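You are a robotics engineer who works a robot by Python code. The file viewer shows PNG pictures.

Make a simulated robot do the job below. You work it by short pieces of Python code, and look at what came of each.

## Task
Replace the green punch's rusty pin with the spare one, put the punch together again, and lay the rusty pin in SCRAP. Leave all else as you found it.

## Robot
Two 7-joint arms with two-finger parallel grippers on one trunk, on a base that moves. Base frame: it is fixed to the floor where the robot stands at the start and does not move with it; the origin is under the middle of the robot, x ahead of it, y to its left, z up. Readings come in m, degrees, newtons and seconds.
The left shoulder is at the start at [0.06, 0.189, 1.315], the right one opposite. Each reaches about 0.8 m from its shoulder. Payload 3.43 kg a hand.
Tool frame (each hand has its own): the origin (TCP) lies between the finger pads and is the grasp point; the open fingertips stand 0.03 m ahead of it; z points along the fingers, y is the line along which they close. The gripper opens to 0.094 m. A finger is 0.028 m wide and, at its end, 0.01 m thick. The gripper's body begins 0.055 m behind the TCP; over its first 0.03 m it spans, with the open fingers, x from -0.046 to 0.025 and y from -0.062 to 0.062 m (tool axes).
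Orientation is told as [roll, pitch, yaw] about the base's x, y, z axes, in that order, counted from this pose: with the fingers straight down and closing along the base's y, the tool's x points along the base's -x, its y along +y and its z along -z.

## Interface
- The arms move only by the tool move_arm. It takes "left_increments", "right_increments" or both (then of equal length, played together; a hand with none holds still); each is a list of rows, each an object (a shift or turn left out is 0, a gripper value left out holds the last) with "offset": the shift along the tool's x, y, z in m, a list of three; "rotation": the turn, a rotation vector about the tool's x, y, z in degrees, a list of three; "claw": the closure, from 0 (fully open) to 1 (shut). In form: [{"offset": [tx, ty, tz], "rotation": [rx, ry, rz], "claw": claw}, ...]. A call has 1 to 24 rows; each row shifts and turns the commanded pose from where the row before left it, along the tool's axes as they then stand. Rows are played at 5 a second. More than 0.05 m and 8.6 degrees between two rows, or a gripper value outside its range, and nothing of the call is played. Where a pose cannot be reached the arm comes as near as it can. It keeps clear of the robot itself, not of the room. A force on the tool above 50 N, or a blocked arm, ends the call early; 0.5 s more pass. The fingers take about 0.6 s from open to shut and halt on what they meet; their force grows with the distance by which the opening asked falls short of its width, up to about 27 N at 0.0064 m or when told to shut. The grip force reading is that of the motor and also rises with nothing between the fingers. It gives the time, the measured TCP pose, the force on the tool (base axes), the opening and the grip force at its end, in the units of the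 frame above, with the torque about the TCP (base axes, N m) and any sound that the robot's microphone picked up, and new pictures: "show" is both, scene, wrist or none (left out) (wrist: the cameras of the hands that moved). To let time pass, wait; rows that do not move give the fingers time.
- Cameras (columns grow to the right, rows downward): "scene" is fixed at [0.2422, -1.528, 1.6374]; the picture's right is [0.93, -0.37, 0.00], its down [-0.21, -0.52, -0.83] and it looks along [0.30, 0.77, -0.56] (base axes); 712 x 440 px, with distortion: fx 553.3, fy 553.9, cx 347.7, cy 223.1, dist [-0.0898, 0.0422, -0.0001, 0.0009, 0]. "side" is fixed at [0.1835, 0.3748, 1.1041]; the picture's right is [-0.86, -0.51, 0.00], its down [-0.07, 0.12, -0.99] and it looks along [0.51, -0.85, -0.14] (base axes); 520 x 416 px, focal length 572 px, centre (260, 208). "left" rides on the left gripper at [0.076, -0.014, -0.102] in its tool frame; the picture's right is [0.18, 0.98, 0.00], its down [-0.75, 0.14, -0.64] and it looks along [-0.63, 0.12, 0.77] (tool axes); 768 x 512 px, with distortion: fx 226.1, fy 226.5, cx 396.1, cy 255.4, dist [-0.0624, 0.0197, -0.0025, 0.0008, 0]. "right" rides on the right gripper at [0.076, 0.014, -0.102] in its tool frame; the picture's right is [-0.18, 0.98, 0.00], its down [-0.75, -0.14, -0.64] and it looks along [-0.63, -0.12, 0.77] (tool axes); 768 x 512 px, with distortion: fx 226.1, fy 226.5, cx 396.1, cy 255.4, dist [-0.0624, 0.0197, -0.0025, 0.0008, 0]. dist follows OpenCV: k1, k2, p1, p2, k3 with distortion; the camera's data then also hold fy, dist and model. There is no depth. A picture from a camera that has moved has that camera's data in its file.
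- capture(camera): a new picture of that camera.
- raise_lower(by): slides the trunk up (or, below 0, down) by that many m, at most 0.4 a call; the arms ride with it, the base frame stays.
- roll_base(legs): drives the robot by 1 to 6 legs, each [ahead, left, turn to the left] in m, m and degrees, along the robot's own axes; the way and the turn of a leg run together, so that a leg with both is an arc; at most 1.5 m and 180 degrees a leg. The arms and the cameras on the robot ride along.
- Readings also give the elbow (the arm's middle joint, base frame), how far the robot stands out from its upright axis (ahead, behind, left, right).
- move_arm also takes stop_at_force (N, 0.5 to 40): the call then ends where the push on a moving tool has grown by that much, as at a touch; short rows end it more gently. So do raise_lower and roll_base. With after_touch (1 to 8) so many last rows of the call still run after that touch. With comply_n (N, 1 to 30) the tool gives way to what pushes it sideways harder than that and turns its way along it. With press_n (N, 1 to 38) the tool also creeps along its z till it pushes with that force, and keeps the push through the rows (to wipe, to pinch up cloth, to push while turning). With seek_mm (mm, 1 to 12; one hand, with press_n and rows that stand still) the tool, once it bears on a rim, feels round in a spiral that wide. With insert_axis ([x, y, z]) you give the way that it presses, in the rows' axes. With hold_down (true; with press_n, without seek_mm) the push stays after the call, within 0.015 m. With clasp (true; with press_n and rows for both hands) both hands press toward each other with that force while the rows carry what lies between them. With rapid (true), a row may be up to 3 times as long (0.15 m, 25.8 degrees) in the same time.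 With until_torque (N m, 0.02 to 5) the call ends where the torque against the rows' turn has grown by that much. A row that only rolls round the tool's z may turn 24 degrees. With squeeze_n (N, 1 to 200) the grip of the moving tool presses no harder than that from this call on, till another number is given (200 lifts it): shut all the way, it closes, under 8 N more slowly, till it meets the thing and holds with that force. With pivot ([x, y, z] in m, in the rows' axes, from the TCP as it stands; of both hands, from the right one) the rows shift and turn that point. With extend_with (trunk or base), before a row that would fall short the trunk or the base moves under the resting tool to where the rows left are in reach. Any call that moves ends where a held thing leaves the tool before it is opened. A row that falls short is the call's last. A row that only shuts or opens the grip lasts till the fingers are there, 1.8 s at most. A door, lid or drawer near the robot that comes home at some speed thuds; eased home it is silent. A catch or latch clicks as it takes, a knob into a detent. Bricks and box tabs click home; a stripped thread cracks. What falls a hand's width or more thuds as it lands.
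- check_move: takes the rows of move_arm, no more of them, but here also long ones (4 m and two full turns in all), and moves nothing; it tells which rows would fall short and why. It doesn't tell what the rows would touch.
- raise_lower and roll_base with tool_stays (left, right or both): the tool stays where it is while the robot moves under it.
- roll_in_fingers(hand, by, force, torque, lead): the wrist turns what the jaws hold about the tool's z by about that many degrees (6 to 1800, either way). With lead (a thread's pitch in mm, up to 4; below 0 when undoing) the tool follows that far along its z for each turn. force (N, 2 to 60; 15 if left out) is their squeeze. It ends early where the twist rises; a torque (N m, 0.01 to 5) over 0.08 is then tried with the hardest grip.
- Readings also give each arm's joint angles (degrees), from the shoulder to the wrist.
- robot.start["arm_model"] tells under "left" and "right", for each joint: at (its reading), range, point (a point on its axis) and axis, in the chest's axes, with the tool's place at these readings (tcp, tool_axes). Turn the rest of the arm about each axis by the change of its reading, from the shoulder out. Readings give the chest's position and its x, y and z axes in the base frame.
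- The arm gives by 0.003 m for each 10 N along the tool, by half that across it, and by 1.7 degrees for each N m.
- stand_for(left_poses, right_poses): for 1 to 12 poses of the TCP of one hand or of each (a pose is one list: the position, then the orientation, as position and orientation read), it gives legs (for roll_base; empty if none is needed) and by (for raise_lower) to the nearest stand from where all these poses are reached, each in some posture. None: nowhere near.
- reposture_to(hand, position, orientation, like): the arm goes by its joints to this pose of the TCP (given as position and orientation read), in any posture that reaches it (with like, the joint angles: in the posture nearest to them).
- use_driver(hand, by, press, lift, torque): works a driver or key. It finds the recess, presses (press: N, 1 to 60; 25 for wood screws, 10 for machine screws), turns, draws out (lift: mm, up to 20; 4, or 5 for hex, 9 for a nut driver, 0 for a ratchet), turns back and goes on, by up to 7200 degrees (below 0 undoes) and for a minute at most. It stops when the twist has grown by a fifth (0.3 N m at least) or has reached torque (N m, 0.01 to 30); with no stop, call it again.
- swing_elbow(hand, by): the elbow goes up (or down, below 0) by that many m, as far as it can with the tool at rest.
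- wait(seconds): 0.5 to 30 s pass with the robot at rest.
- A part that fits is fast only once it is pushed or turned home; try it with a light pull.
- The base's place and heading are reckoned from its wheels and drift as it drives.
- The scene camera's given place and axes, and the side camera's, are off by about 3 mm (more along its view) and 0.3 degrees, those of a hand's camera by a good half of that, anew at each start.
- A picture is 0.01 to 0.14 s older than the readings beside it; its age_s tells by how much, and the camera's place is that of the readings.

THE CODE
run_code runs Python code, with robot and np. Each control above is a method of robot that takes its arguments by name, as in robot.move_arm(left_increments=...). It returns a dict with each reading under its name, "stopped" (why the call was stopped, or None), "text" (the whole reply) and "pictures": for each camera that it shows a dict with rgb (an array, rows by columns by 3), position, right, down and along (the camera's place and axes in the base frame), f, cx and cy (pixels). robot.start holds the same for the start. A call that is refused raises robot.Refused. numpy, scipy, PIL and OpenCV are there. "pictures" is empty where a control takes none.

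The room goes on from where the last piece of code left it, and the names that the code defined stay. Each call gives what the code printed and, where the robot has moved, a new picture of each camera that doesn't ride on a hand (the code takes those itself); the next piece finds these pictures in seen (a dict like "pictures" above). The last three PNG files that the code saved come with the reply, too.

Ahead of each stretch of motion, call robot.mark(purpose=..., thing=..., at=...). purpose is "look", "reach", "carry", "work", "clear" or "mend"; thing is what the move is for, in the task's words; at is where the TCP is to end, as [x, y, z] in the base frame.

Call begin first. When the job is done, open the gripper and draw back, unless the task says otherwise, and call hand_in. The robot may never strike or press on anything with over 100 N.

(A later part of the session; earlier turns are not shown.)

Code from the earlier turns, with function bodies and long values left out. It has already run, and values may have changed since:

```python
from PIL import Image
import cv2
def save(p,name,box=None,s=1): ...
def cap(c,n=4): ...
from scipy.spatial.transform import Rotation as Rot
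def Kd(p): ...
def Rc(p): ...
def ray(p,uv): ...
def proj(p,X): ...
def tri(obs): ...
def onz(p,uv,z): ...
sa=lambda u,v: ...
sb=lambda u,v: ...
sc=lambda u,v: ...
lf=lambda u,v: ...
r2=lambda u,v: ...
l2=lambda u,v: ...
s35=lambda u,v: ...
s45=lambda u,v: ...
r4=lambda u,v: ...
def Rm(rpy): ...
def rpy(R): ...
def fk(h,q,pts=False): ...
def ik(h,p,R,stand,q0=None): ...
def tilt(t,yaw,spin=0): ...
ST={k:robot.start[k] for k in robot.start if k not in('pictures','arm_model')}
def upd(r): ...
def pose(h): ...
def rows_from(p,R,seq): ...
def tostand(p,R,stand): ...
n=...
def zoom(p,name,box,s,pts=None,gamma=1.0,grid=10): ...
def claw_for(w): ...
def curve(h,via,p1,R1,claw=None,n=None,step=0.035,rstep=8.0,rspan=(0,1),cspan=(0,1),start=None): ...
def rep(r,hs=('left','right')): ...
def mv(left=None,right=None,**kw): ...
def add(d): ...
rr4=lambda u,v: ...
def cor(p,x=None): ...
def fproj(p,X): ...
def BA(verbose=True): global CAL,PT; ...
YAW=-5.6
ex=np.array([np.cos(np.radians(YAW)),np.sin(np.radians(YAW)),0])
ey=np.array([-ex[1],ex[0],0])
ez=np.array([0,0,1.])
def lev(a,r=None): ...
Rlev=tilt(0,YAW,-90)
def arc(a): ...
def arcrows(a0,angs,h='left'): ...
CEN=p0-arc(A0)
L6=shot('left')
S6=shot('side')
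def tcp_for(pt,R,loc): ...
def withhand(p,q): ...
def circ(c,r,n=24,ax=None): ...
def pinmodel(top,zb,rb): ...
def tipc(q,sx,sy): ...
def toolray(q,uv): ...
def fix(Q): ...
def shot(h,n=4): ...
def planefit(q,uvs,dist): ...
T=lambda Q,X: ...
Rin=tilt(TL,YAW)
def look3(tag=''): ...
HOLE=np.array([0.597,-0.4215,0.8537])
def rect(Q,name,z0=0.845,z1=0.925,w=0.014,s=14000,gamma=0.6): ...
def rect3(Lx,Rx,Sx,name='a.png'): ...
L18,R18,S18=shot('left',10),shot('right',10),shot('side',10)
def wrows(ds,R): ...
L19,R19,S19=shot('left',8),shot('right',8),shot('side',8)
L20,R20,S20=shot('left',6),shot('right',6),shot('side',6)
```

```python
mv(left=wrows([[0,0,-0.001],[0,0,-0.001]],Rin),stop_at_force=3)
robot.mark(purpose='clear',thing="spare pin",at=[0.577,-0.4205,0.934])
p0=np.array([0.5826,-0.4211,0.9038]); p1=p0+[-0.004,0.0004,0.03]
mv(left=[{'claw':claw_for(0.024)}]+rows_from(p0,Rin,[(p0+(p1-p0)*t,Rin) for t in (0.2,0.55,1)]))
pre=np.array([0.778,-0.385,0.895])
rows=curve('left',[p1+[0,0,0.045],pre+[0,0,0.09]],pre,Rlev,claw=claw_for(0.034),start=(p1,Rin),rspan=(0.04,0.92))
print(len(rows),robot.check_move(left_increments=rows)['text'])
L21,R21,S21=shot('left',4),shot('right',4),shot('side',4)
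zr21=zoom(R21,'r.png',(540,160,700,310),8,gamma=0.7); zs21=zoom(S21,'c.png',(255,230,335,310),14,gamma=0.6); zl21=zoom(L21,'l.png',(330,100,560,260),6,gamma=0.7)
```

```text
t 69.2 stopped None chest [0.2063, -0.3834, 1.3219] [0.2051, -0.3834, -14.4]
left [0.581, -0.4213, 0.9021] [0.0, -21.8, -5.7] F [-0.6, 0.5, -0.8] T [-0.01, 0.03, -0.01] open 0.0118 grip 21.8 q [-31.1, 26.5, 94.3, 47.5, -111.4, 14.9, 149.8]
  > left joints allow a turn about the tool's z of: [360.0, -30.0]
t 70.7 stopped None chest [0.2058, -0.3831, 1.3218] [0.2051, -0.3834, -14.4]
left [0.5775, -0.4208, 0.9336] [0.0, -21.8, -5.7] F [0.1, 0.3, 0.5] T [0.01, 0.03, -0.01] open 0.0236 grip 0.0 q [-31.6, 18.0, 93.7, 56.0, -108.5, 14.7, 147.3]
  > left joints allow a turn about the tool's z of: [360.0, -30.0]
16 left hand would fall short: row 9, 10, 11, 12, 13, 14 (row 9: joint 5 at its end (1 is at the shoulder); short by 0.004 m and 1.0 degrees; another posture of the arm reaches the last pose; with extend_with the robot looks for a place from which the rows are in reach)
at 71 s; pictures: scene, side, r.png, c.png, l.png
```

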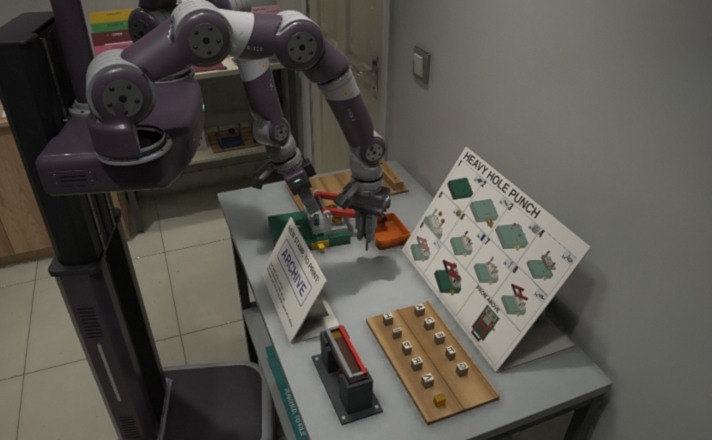

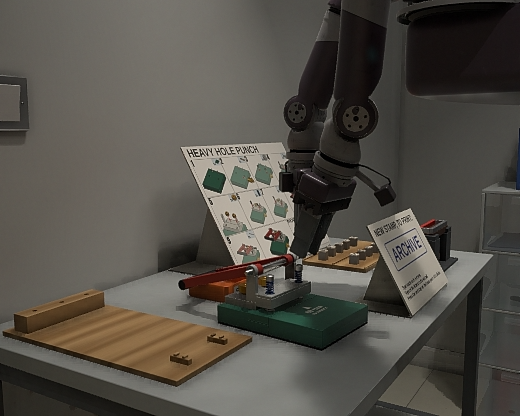

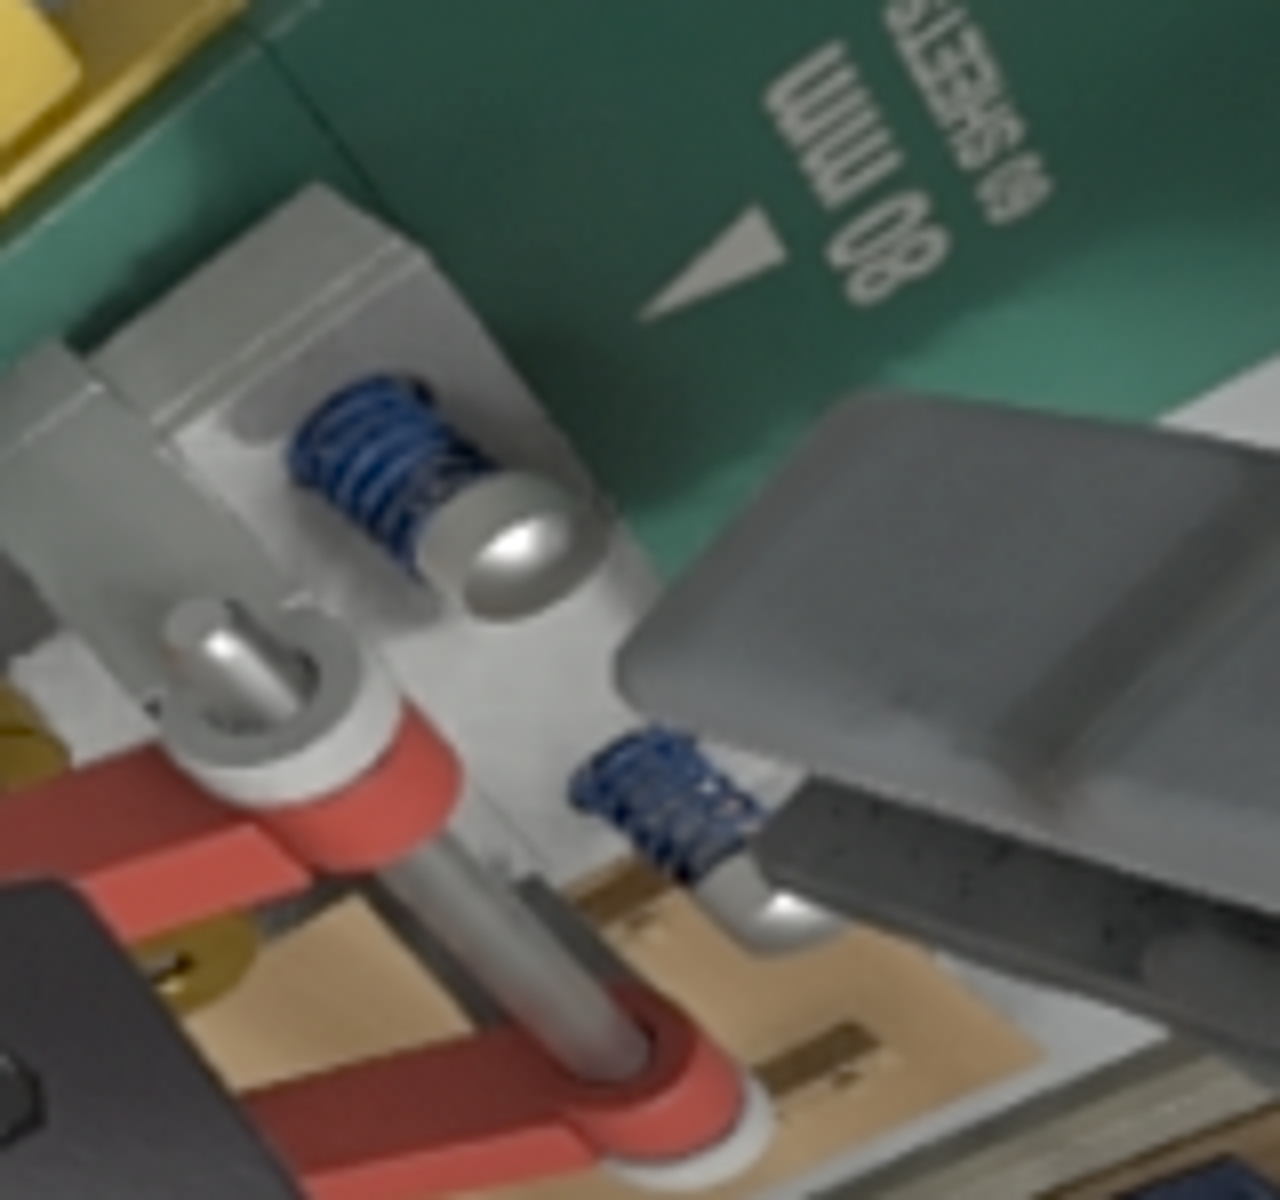

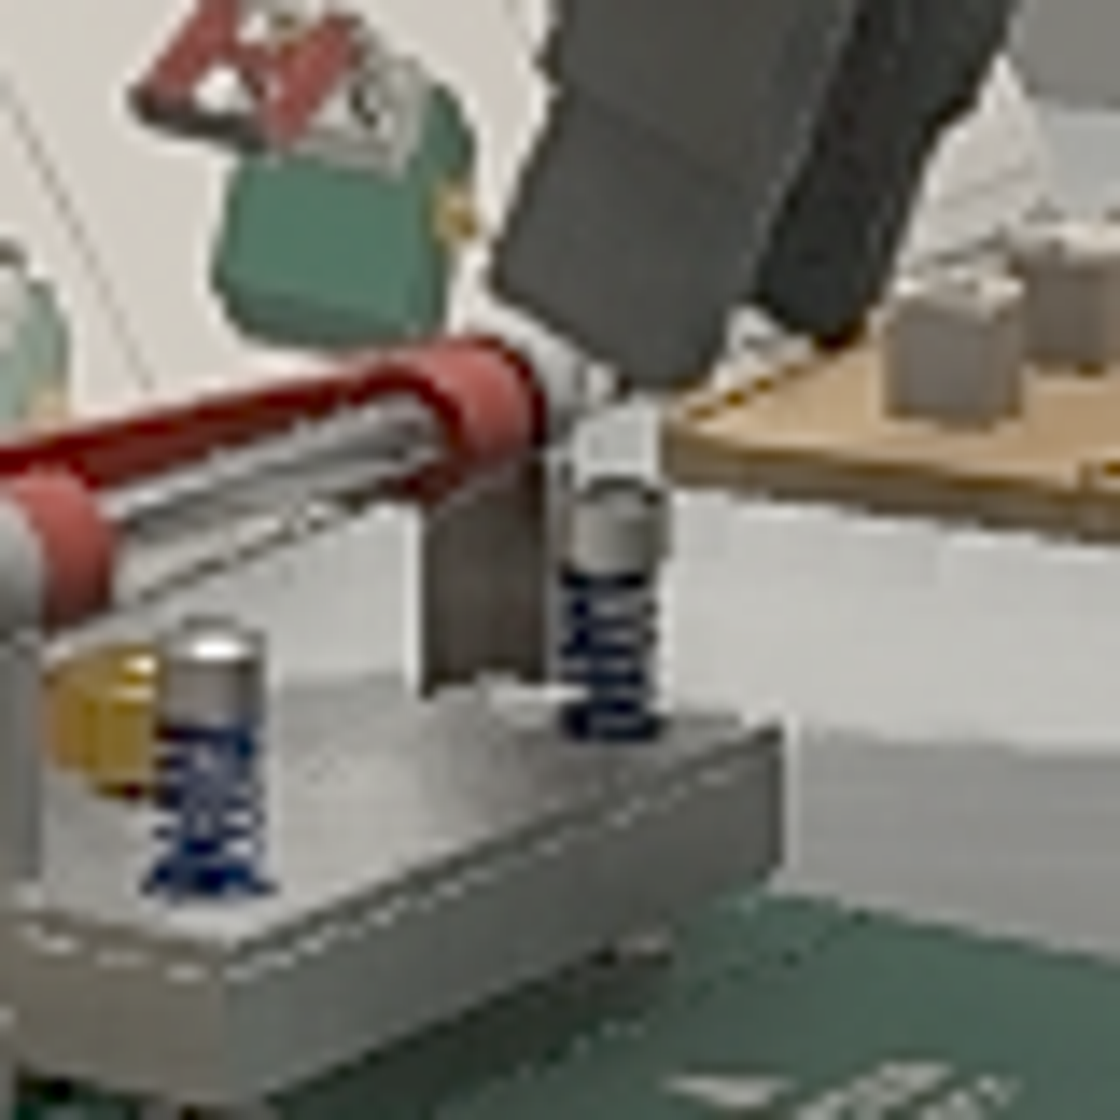

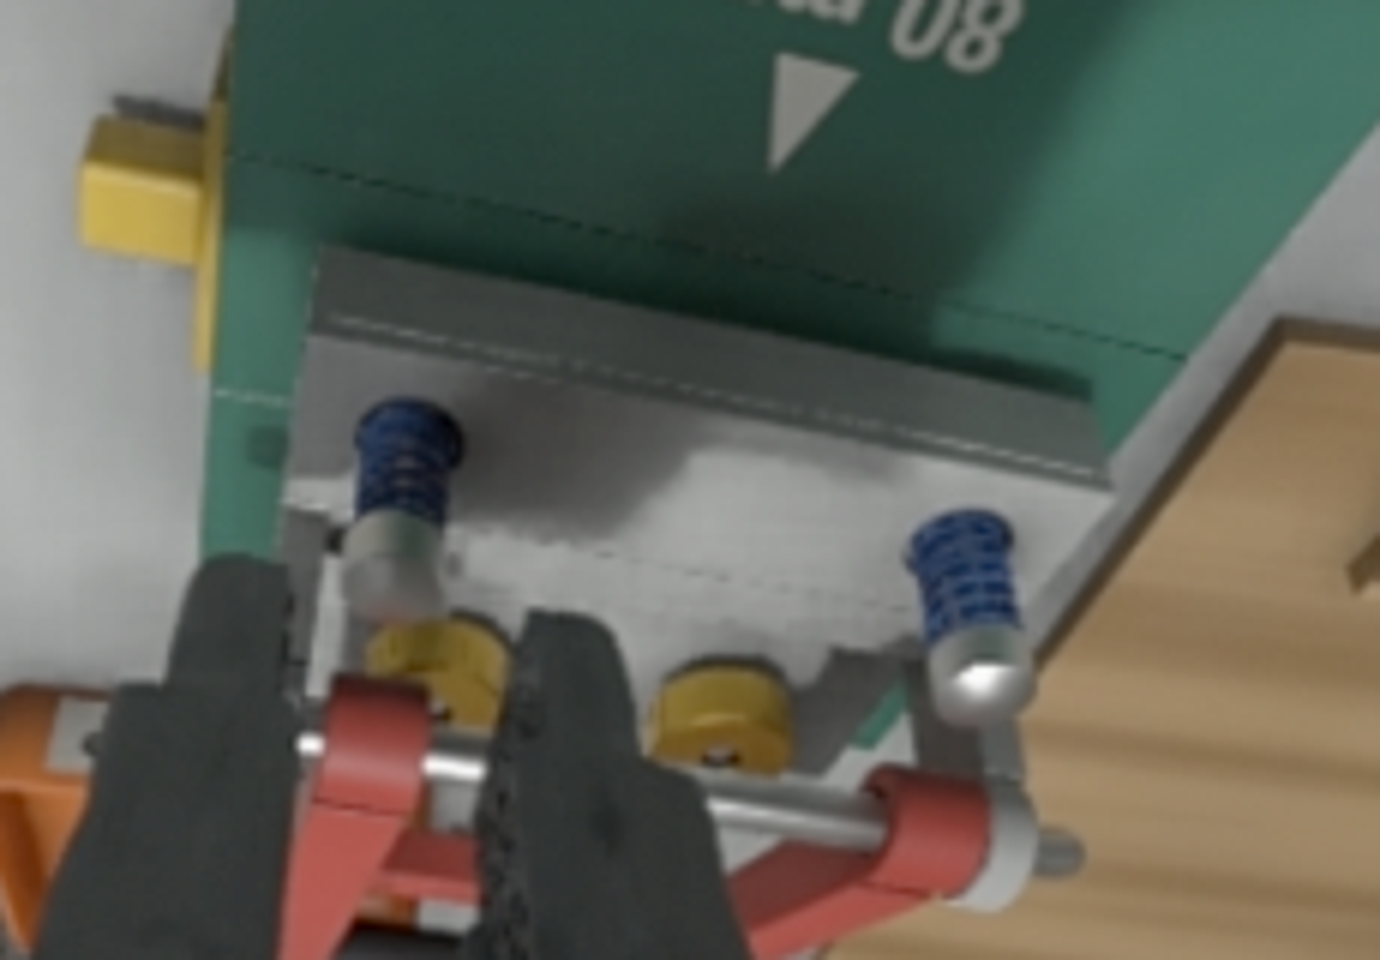

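```python
def seq_of(rows,p,R):
    out=[]
    for r in rows:
        p=p+R@np.array(r.get('offset',[0,0,0])); R=R@Rot.from_rotvec(r.get('rotation',[0,0,0]),degrees=True).as_matrix(); out.append((p,R,r.get('claw')))
    return out
def lean(vx,vy,spin):
    return Rot.from_rotvec([vy,-vx,0],degrees=True).as_matrix()@tilt(0,YAW,spin)
base=seq_of(curve('left',[p1+[0,0,0.045],pre+[0,0,0.09]],pre,Rlev,claw=claw_for(0.034),start=(p1,Rin),n=17),p1,Rin)
v0=22*ex[:2]; print(np.abs(lean(*v0,0)-Rin).max())
cands={}
for nm,vm,tm in [('A',(5,10),0.3),('B',(2,12),0.35),('C',(8,12),0.3)]:
    seq=[]
    for i,(p,R,c) in enumerate(base):
        t=(i+1)/len(base); v=np.array([np.interp(t,[0,tm,0.95],[v0[k],vm[k],0]) for k in (0,1)])
        seq.append((p,lean(*v,-90*np.interp(t,[0,0.3,0.95],[0,0.2,1])),c))
    rows=rows_from(p1,Rin,seq); cands[nm]=rows
    extra=rows_from(seq[-1][0],seq[-1][1],[(CEN+arc(a),Rlev) for a in (198,165,130,95,60,30,10)])
    print(nm,max(np.linalg.norm(r['rotation']) for r in rows),robot.check_move(left_increments=rows+extra))
```

```text
5.551115123125783e-17
A 6.593842557371036 {'stopped': None, 'text': 'every row is in reach', 'every row is in reach': '', 'pictures': {}}
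B 7.627222329045747 {'stopped': None, 'text': 'every row is in reach', 'every row is in reach': '', 'pictures': {}}
C 6.6451323285630215 {'stopped': None, 'text': 'every row is in reach', 'every row is in reach': '', 'pictures': {}}
at 71 s; pictures: scene, side
```

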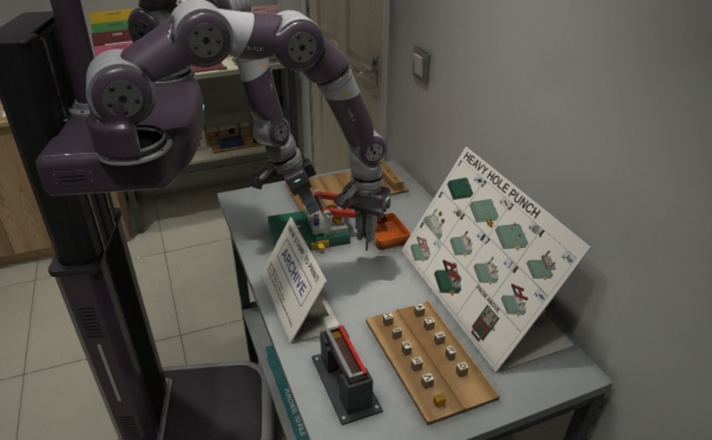

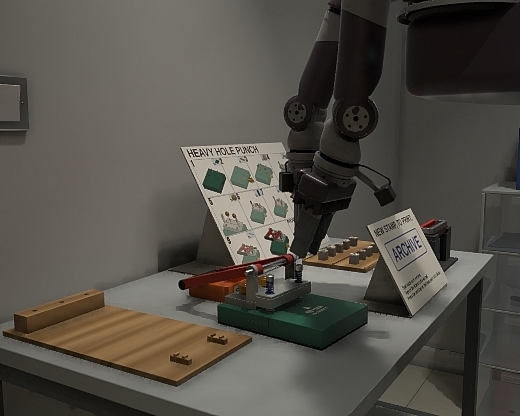

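```python
robot.mark(purpose='reach',thing="green punch's lever",at=pre.tolist())
mv(left=cands['A'])
L22=shot('left'); print(L22['tp'],rpy(L22['tR'])); zl22=zoom(cor(L22),'l.png',(0,0,768,400),2.1,gamma=0.7)
zl22b=zoom(cor(L22),'a.png',(320,120,480,290),7,gamma=0.6)
R22=shot('right'); S22=shot('side')
Image.fromarray(np.hstack([rect(L21,'L'),rect(R22,'R'),rect(S22,'S'),rect(S6,'S')])).save('c.png')
```

```text
t 74.6 stopped None chest [0.2074, -0.383, 1.3205] [0.2051, -0.3834, -14.4]
left [0.7768, -0.3866, 0.8951] [0.0, 0.2, -95.9] F [0.2, 0.6, 0.0] T [-0.03, -0.01, 0.02] open 0.0326 grip 0.1 q [-5.9, 91.0, -11.0, 67.5, -0.5, 32.4, -75.2]
  > left joints allow a turn about the tool's z of: [90.0, -240.0]
[ 0.7771 -0.3855  0.8953] [ -0.0268   0.3134 -95.8597]
L right-hand direction [ 0.0251 -0.9997  0.    ]
R right-hand direction [0.9998 0.0201 0.    ]
S right-hand direction [-0.8885 -0.4588  0.    ]
S right-hand direction [-0.8885 -0.4588  0.    ]
at 75 s; pictures: scene, side, l.png, a.png, c.png
```

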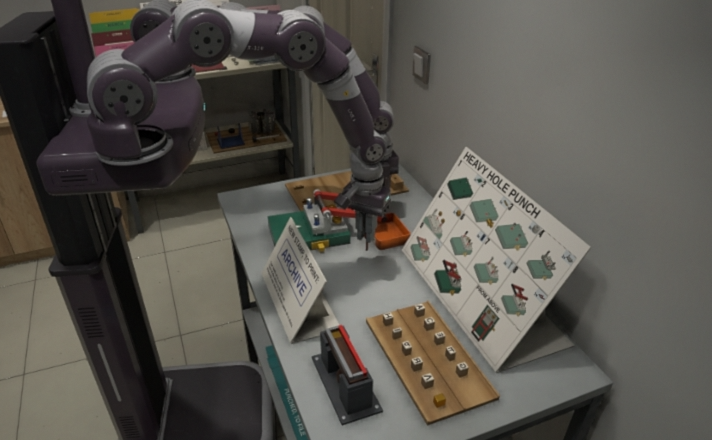

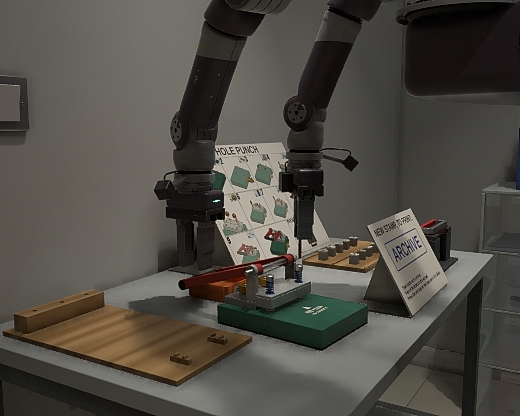

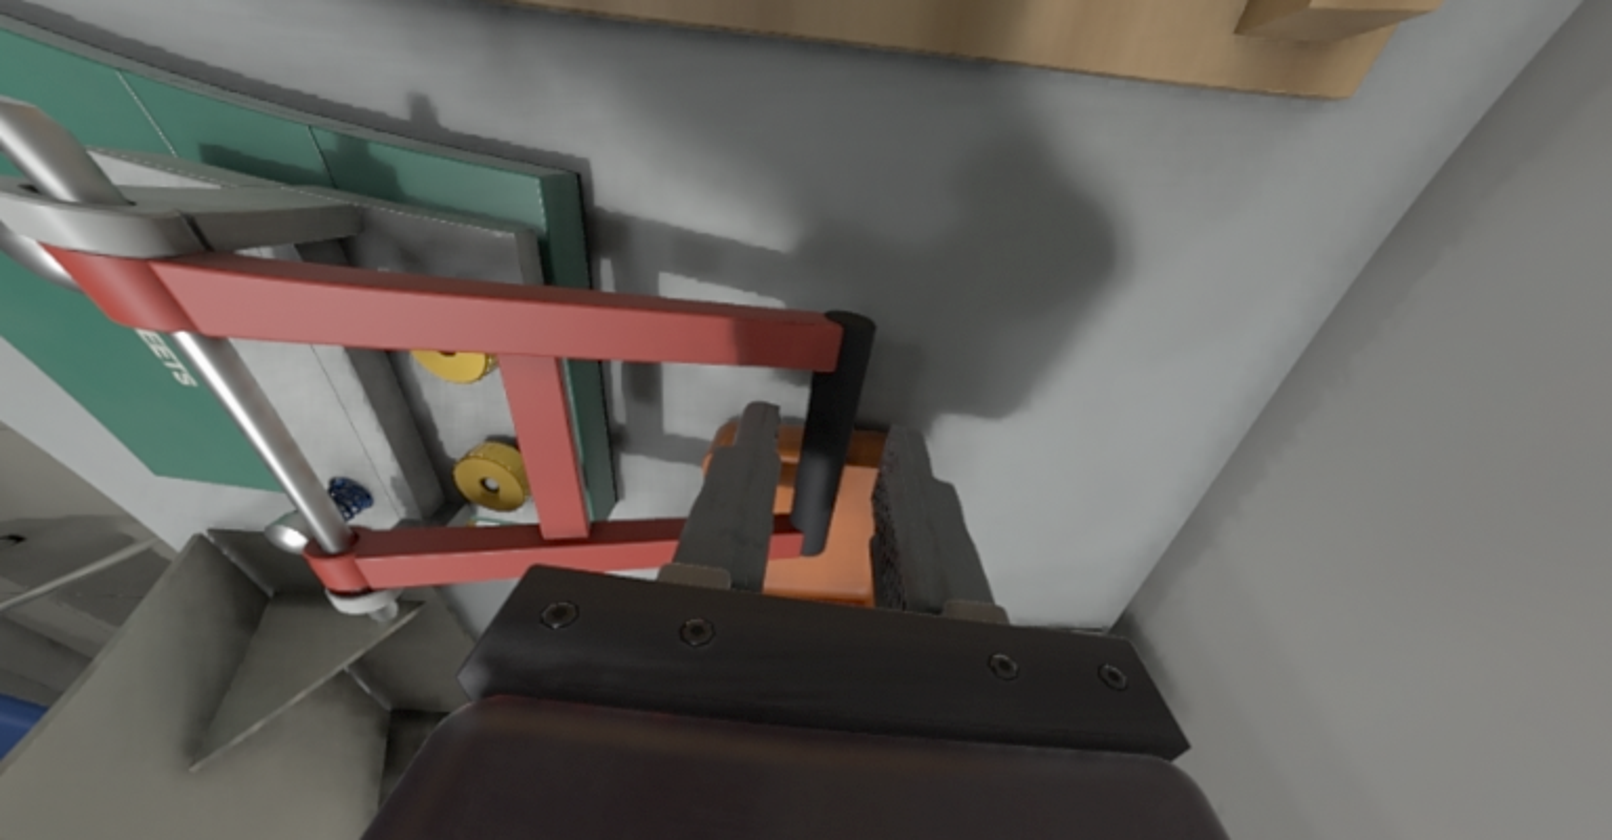

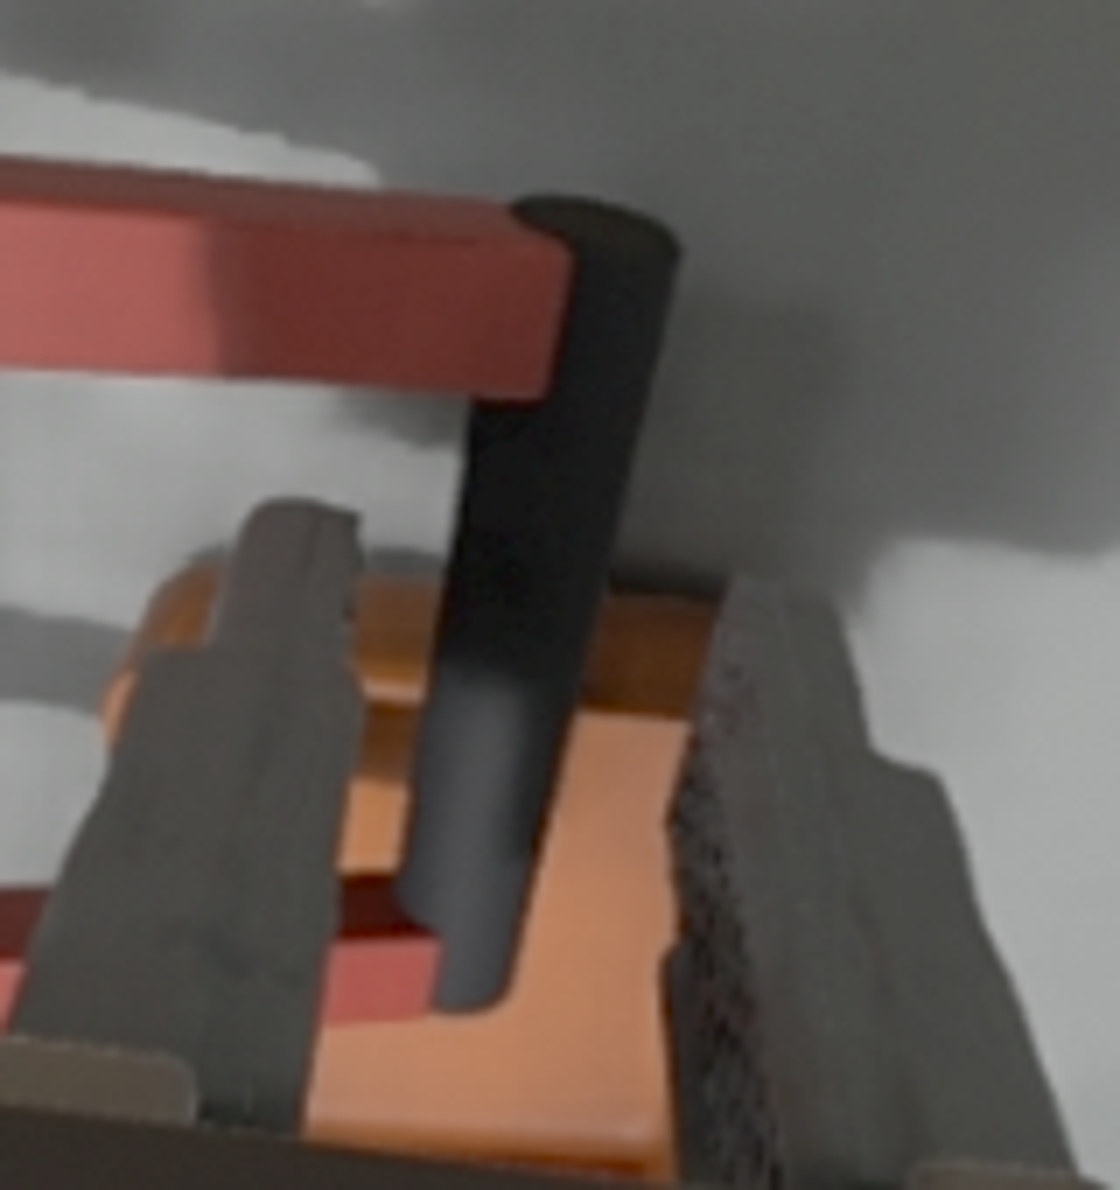

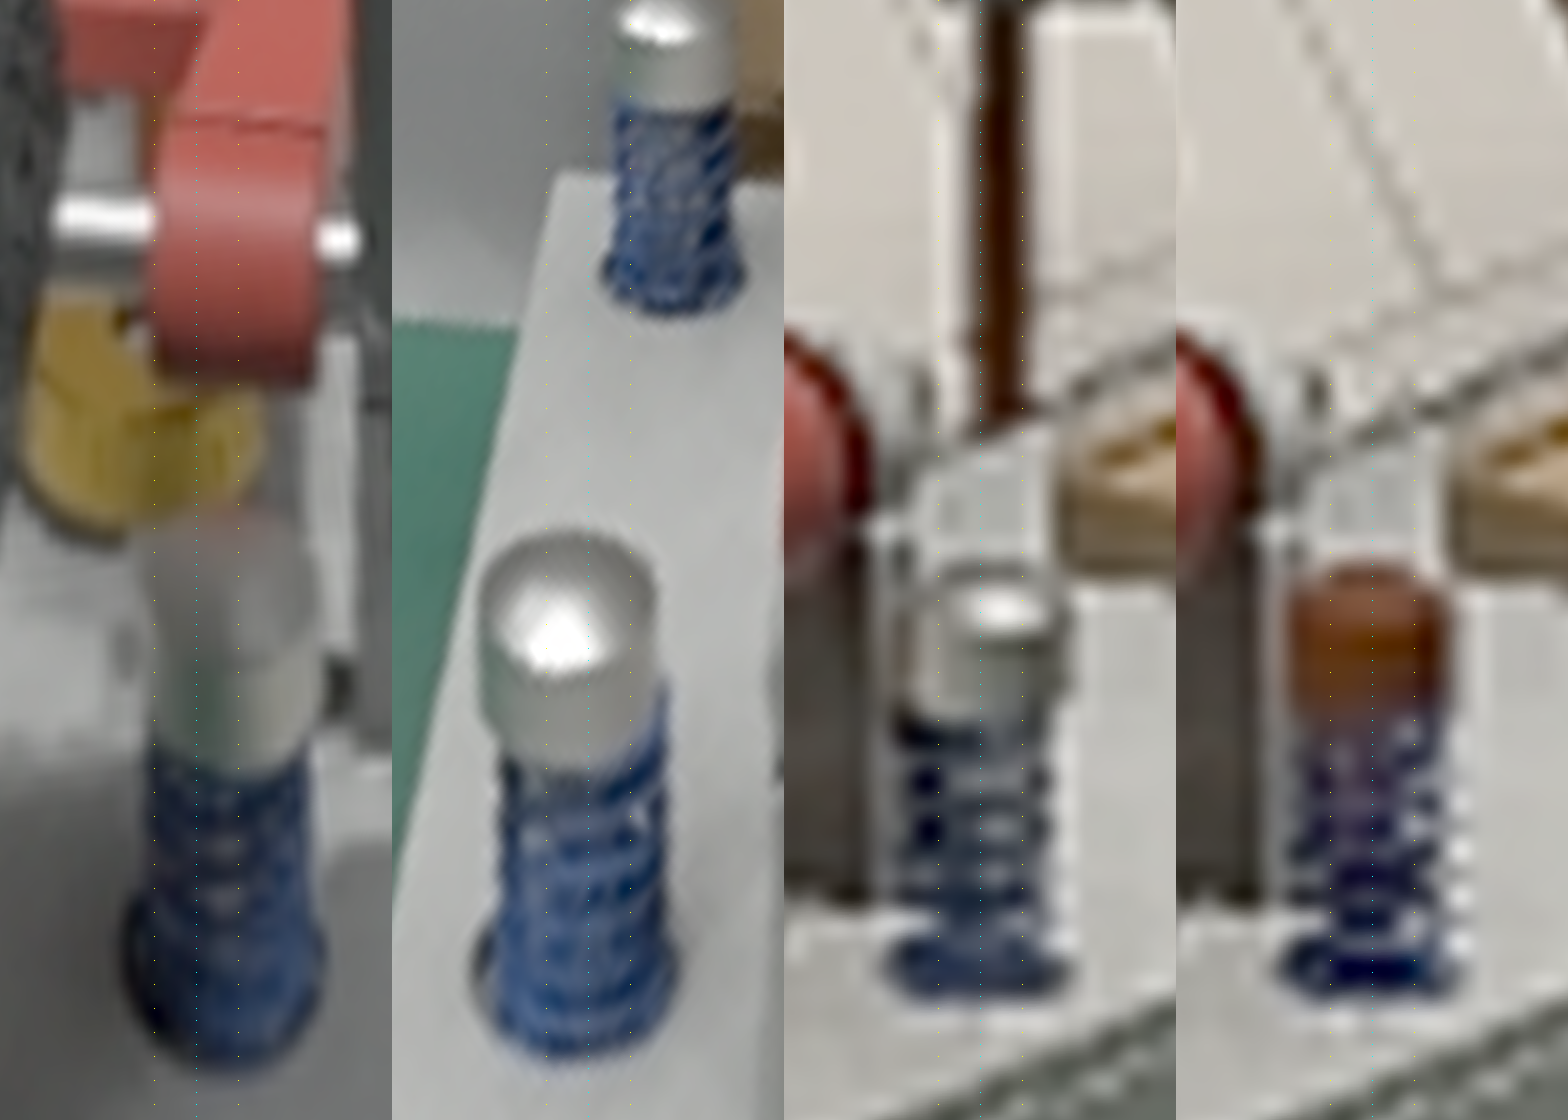

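```python
q=cor(L22)
gl=onz(q,zl22b(596,228)[1],0.8405); gm=onz(q,zl22b(512,650)[1],0.8405); rim=onz(q,zl22b(390,680)[1],0.831)
print(gl,gm,rim,T(L22,gl),T(L22,gm),T(L22,rim))
ROD=(PT['rodL']+PT['rodR'])/2; print(ROD,np.hypot((gm-ROD)@ex,(gm-ROD)@ez))
tg=gm+ey*((gl-gm)@ey-0.0335); tg[2]=0.8495; print(tg)
```

```text
[ 0.7811 -0.351   0.8405] [ 0.7766 -0.3967  0.8405] [ 0.7625 -0.4072  0.831 ] [0.0344 0.0005 0.055 ] [-0.0116  0.0007  0.0547] [-0.0235 -0.0123  0.0642]
[ 0.6246 -0.3845  0.8899] 0.1602376136683706
[ 0.7778 -0.3843  0.8495]
at 75 s; pictures: none, as the robot has not moved
```

```python
tg=np.array([0.7777,-0.3857,0.8495])
robot.mark(purpose='reach',thing="green punch's lever",at=tg.tolist())
mv(left=curve('left',[],tg,Rlev,start=(L22['tp'],Rlev),n=5)+[{'claw':1.0}],squeeze_n=8)
L23=shot('left'); print(L23['tp'])
assert 0.016<ST['left_opening']<0.02
a0=198.0; n=24
w=np.minimum(1,np.minimum(np.arange(1,n+1),np.arange(n,0,-1))/3.); u=np.cumsum(w)/w.sum()
robot.mark(purpose='work',thing="green punch's lever",at=(tg+arc(10.3)-arc(a0)).tolist())
mv(left=rows_from(tg,Rlev,[(tg+arc(a)-arc(a0),Rlev) for a in a0+(20-a0)*u]))
L24=shot('left'); print(L24['tp'],tg+arc(20)-arc(a0)); zl24=zoom(cor(L24),'l.png',(250,0,768,320),3,gamma=0.7)
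S24=shot('side'); zs24=zoom(S24,'c.png',(200,170,420,360),7,gamma=0.7)
```

```text
t 77.3 stopped None chest [0.2072, -0.3831, 1.3205] [0.2051, -0.3834, -14.4]
left [0.7773, -0.3862, 0.8473] [-0.3, 0.2, -95.8] F [-0.8, -0.4, 2.0] T [-0.02, 0.02, -0.01] open 0.0204 grip 6.7 q [-5.8, 101.0, -11.2, 55.5, -0.3, 34.9, -75.4]
  > left joints allow a turn about the tool's z of: [90.0, -240.0]
[ 0.7789 -0.3838  0.8472]
Traceback (most recent call last):
  File "code44", line 6, in <module>
    assert 0.016<ST['left_opening']<0.02
           ^^^^^^^^^^^^^^^^^^^^^^^^^^^^^
AssertionError
at 77 s; pictures: scene, side
```

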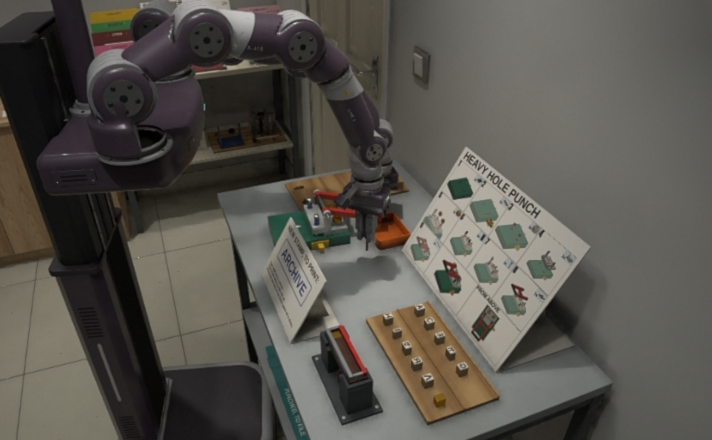

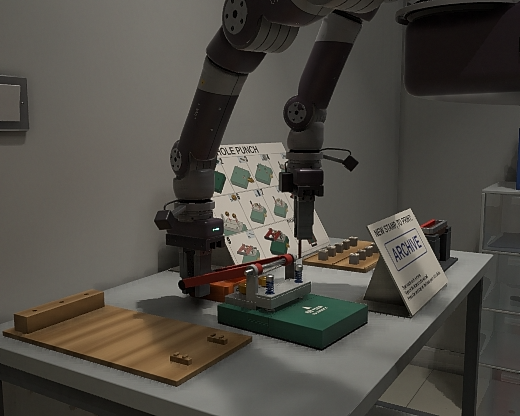

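```python
L23b=shot('left'); print(L23b['tp'])
zl23=zoom(cor(L23b),'l.png',(320,130,490,300),7,gamma=0.55)
zoom(cor(L6),'a.png',(320,130,490,300),7,gamma=0.55)
S23=shot('side'); zoom(S23,'c.png',(160,240,260,320),12,gamma=0.6)
```

```text
[ 0.7789 -0.3838  0.8472]
at 77 s; pictures: l.png, a.png, c.png
```

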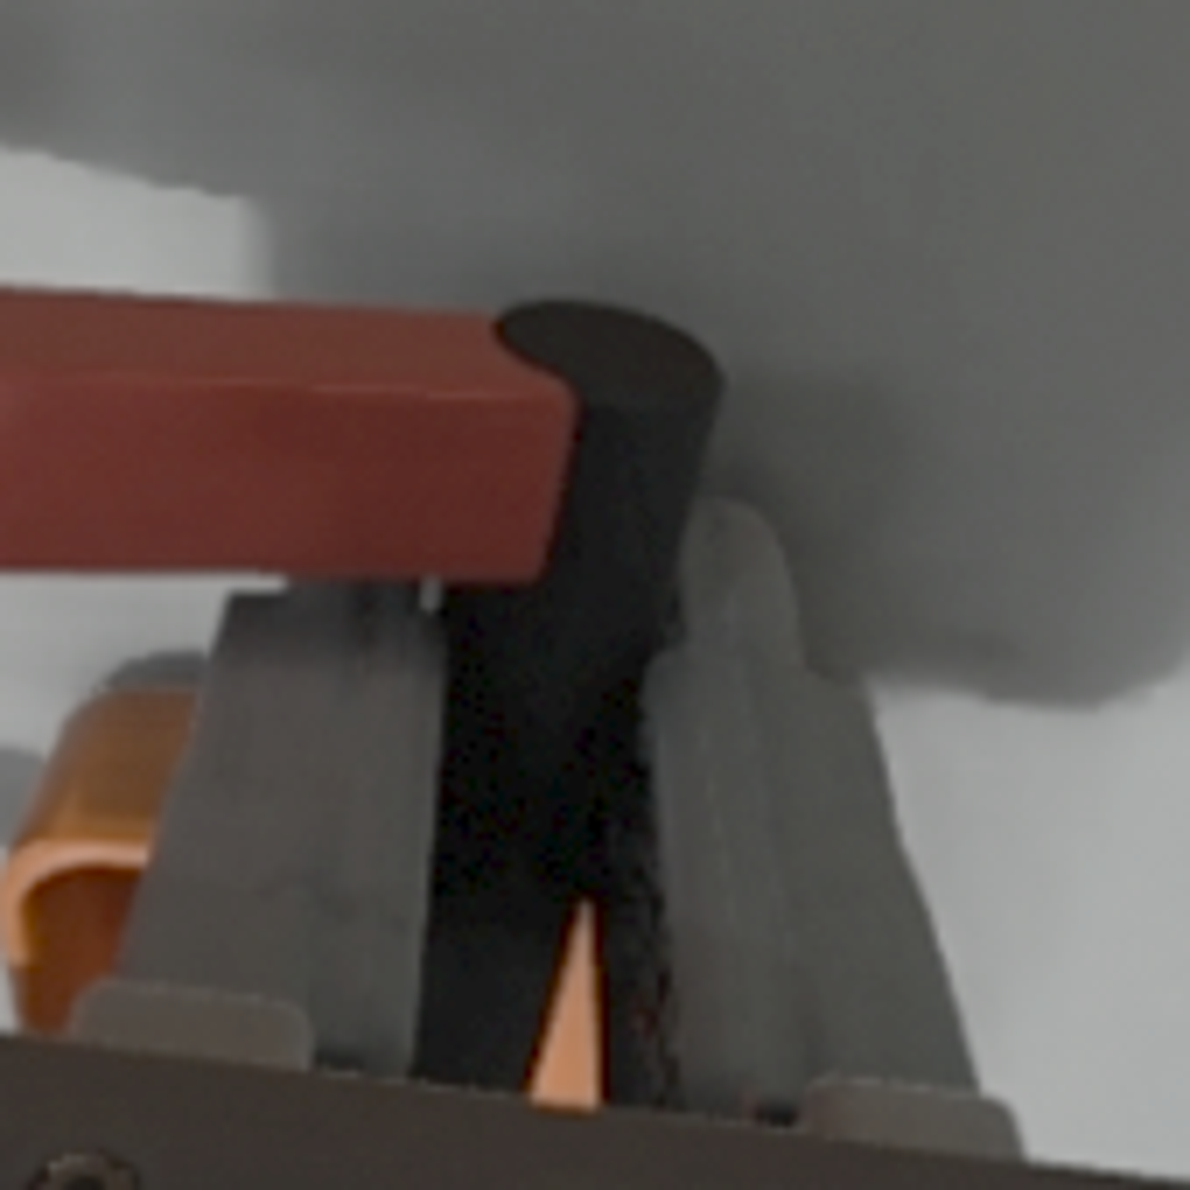

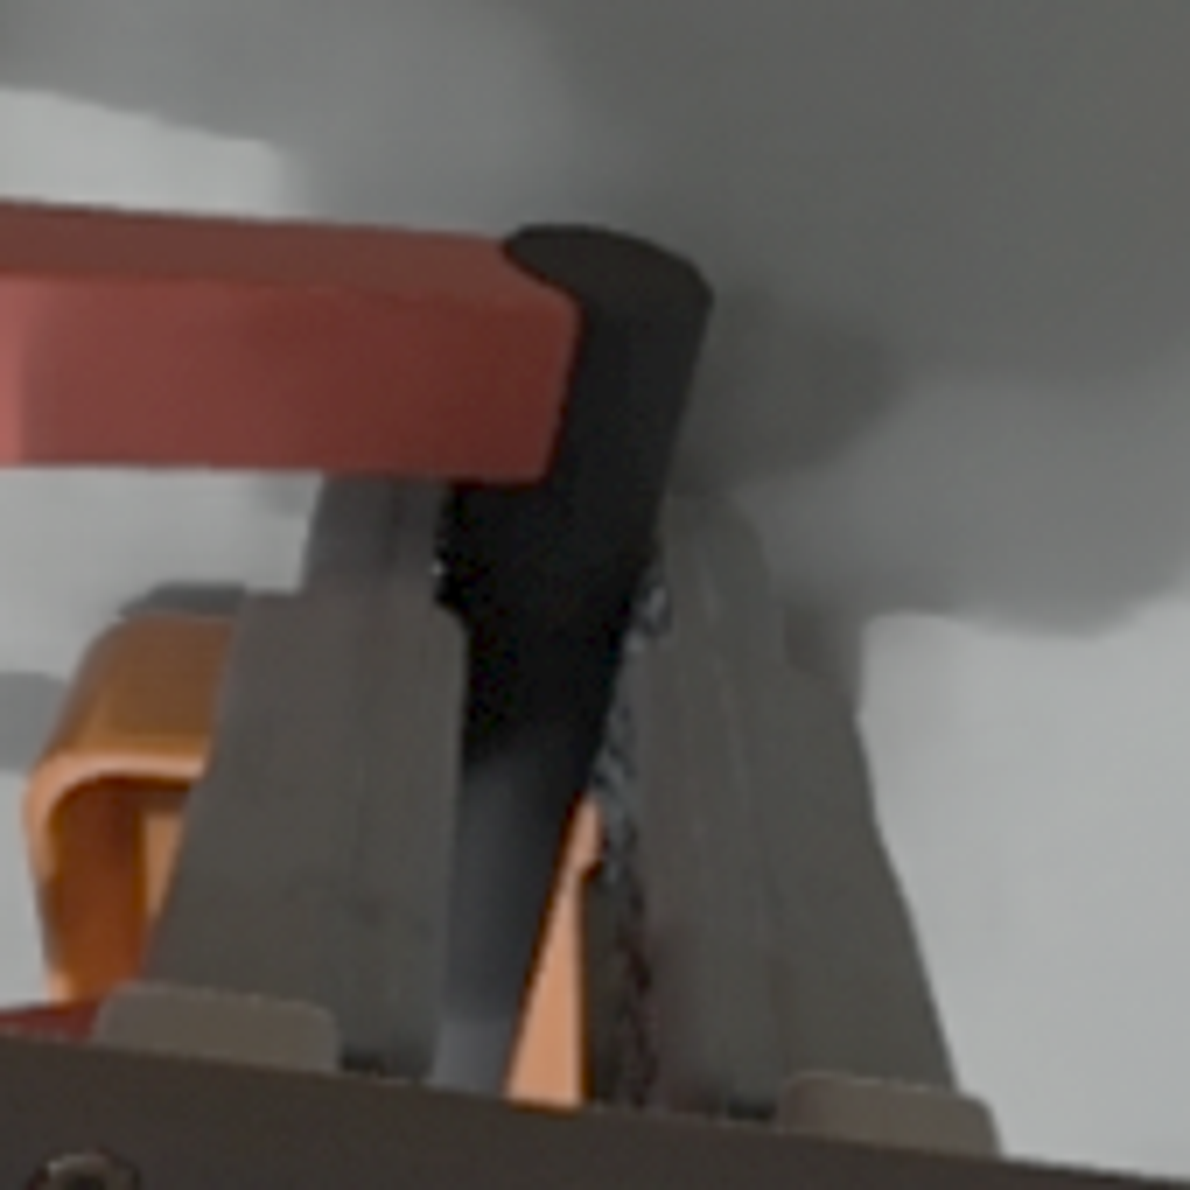

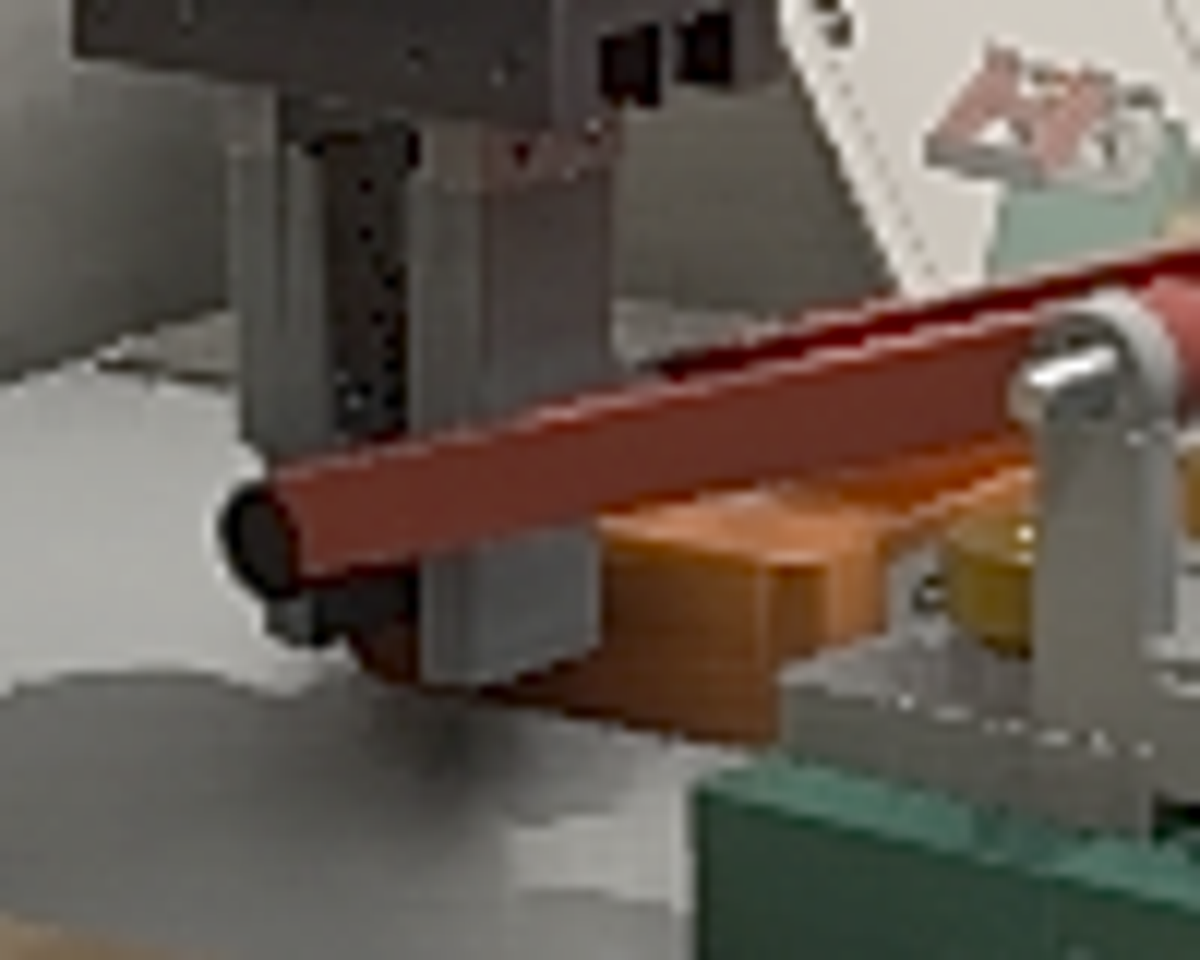

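```python
for nm,uv,z in [('arm inner top',(400,578),-0.005),('grip end',(608,352),0.0072),('grip L edge',(443,595),0.0072),('grip R edge',(695,480),0.0072)]:
    o,v=toolray(L23b,zl23(*uv)[1]); print(nm,o+v*(z-o[2])/v[2])
for nm,uv,z in [('arm inner top',(400,475),0.006),('grip end',(608,275),0.0185),('grip R edge',(678,430),0.0185)]:
    o,v=toolray(L6,zl23(*uv)[1]); print('before',nm,o+v*(z-o[2])/v[2])
r=upd(robot.wait(seconds=0.5)); rep(r)
```

```text
arm inner top [ 0.0202 -0.0125 -0.005 ]
grip end [ 0.034  -0.0002  0.0072]
grip L edge [ 0.0124 -0.0088  0.0072]
grip R edge [0.0256 0.0084 0.0072]
before arm inner top [ 0.0225 -0.0135  0.006 ]
before grip end [ 0.0357 -0.0001  0.0185]
before grip R edge [0.0245 0.0082 0.0185]
t 77.8 stopped None chest [0.2071, -0.3831, 1.3205] [0.2051, -0.3834, -14.4]
left [0.7773, -0.3861, 0.8473] [-0.3, 0.2, -95.8] F [-0.2, 0.0, 0.8] T [0.0, -0.04, -0.03] open 0.0204 grip 6.3 q [-5.8, 101.0, -11.2, 55.4, -0.3, 34.9, -75.4]
right [0.6646, -0.5743, 0.9253] [-0.2, -0.4, 42.2] F [-0.6, -0.9, -0.6] T [-0.03, -0.02, 0.02] open 0.0121 grip 14.7 q [-15.3, 62.6, 26.0, 66.7, 0.1, 24.2, -41.4]
  > left_mean force: [-0.56, -0.31, 0.98]
  > right_mean force: [0.29, -0.25, 0.02]
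at 78 s; pictures: scene, side
```

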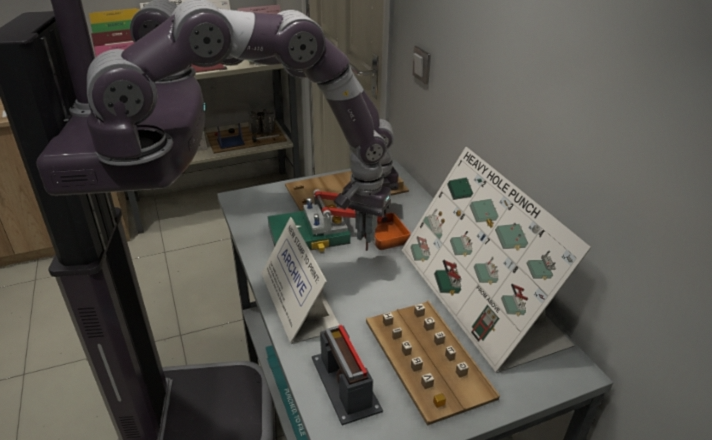

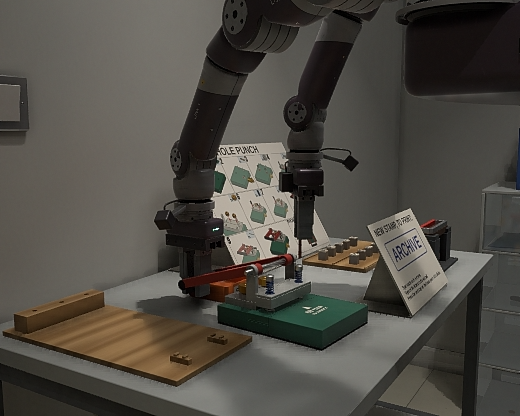

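```python
a0=198.0
robot.mark(purpose='work',thing="green punch's lever",at=(tg+arc(10.3)-arc(a0)).tolist())
seq=[(tg+arc(a)-arc(a0)+ez*dz,Rlev,1.0) for a,dz in[(198,0.002),(197.3,0.003),(195.5,0.003)]]
mv(left=rows_from(tg,Rlev,seq))
L23c=shot('left'); print(L23c['tp'])
zl23c=zoom(cor(L23c),'l.png',(320,130,490,300),7,gamma=0.55)
```

```text
t 78.8 stopped None chest [0.2073, -0.3831, 1.3205] [0.2051, -0.3834, -14.4]
left [0.7794, -0.387, 0.8582] [-0.3, 0.2, -95.8] F [-1.0, -0.6, -1.1] T [0.01, -0.01, 0.02] open 0.0177 grip 6.5 q [-5.8, 99.1, -11.1, 57.2, -0.4, 34.9, -75.3]
  > left joints allow a turn about the tool's z of: [90.0, -240.0]
[ 0.7816 -0.3858  0.8581]
at 79 s; pictures: scene, side, l.png
```

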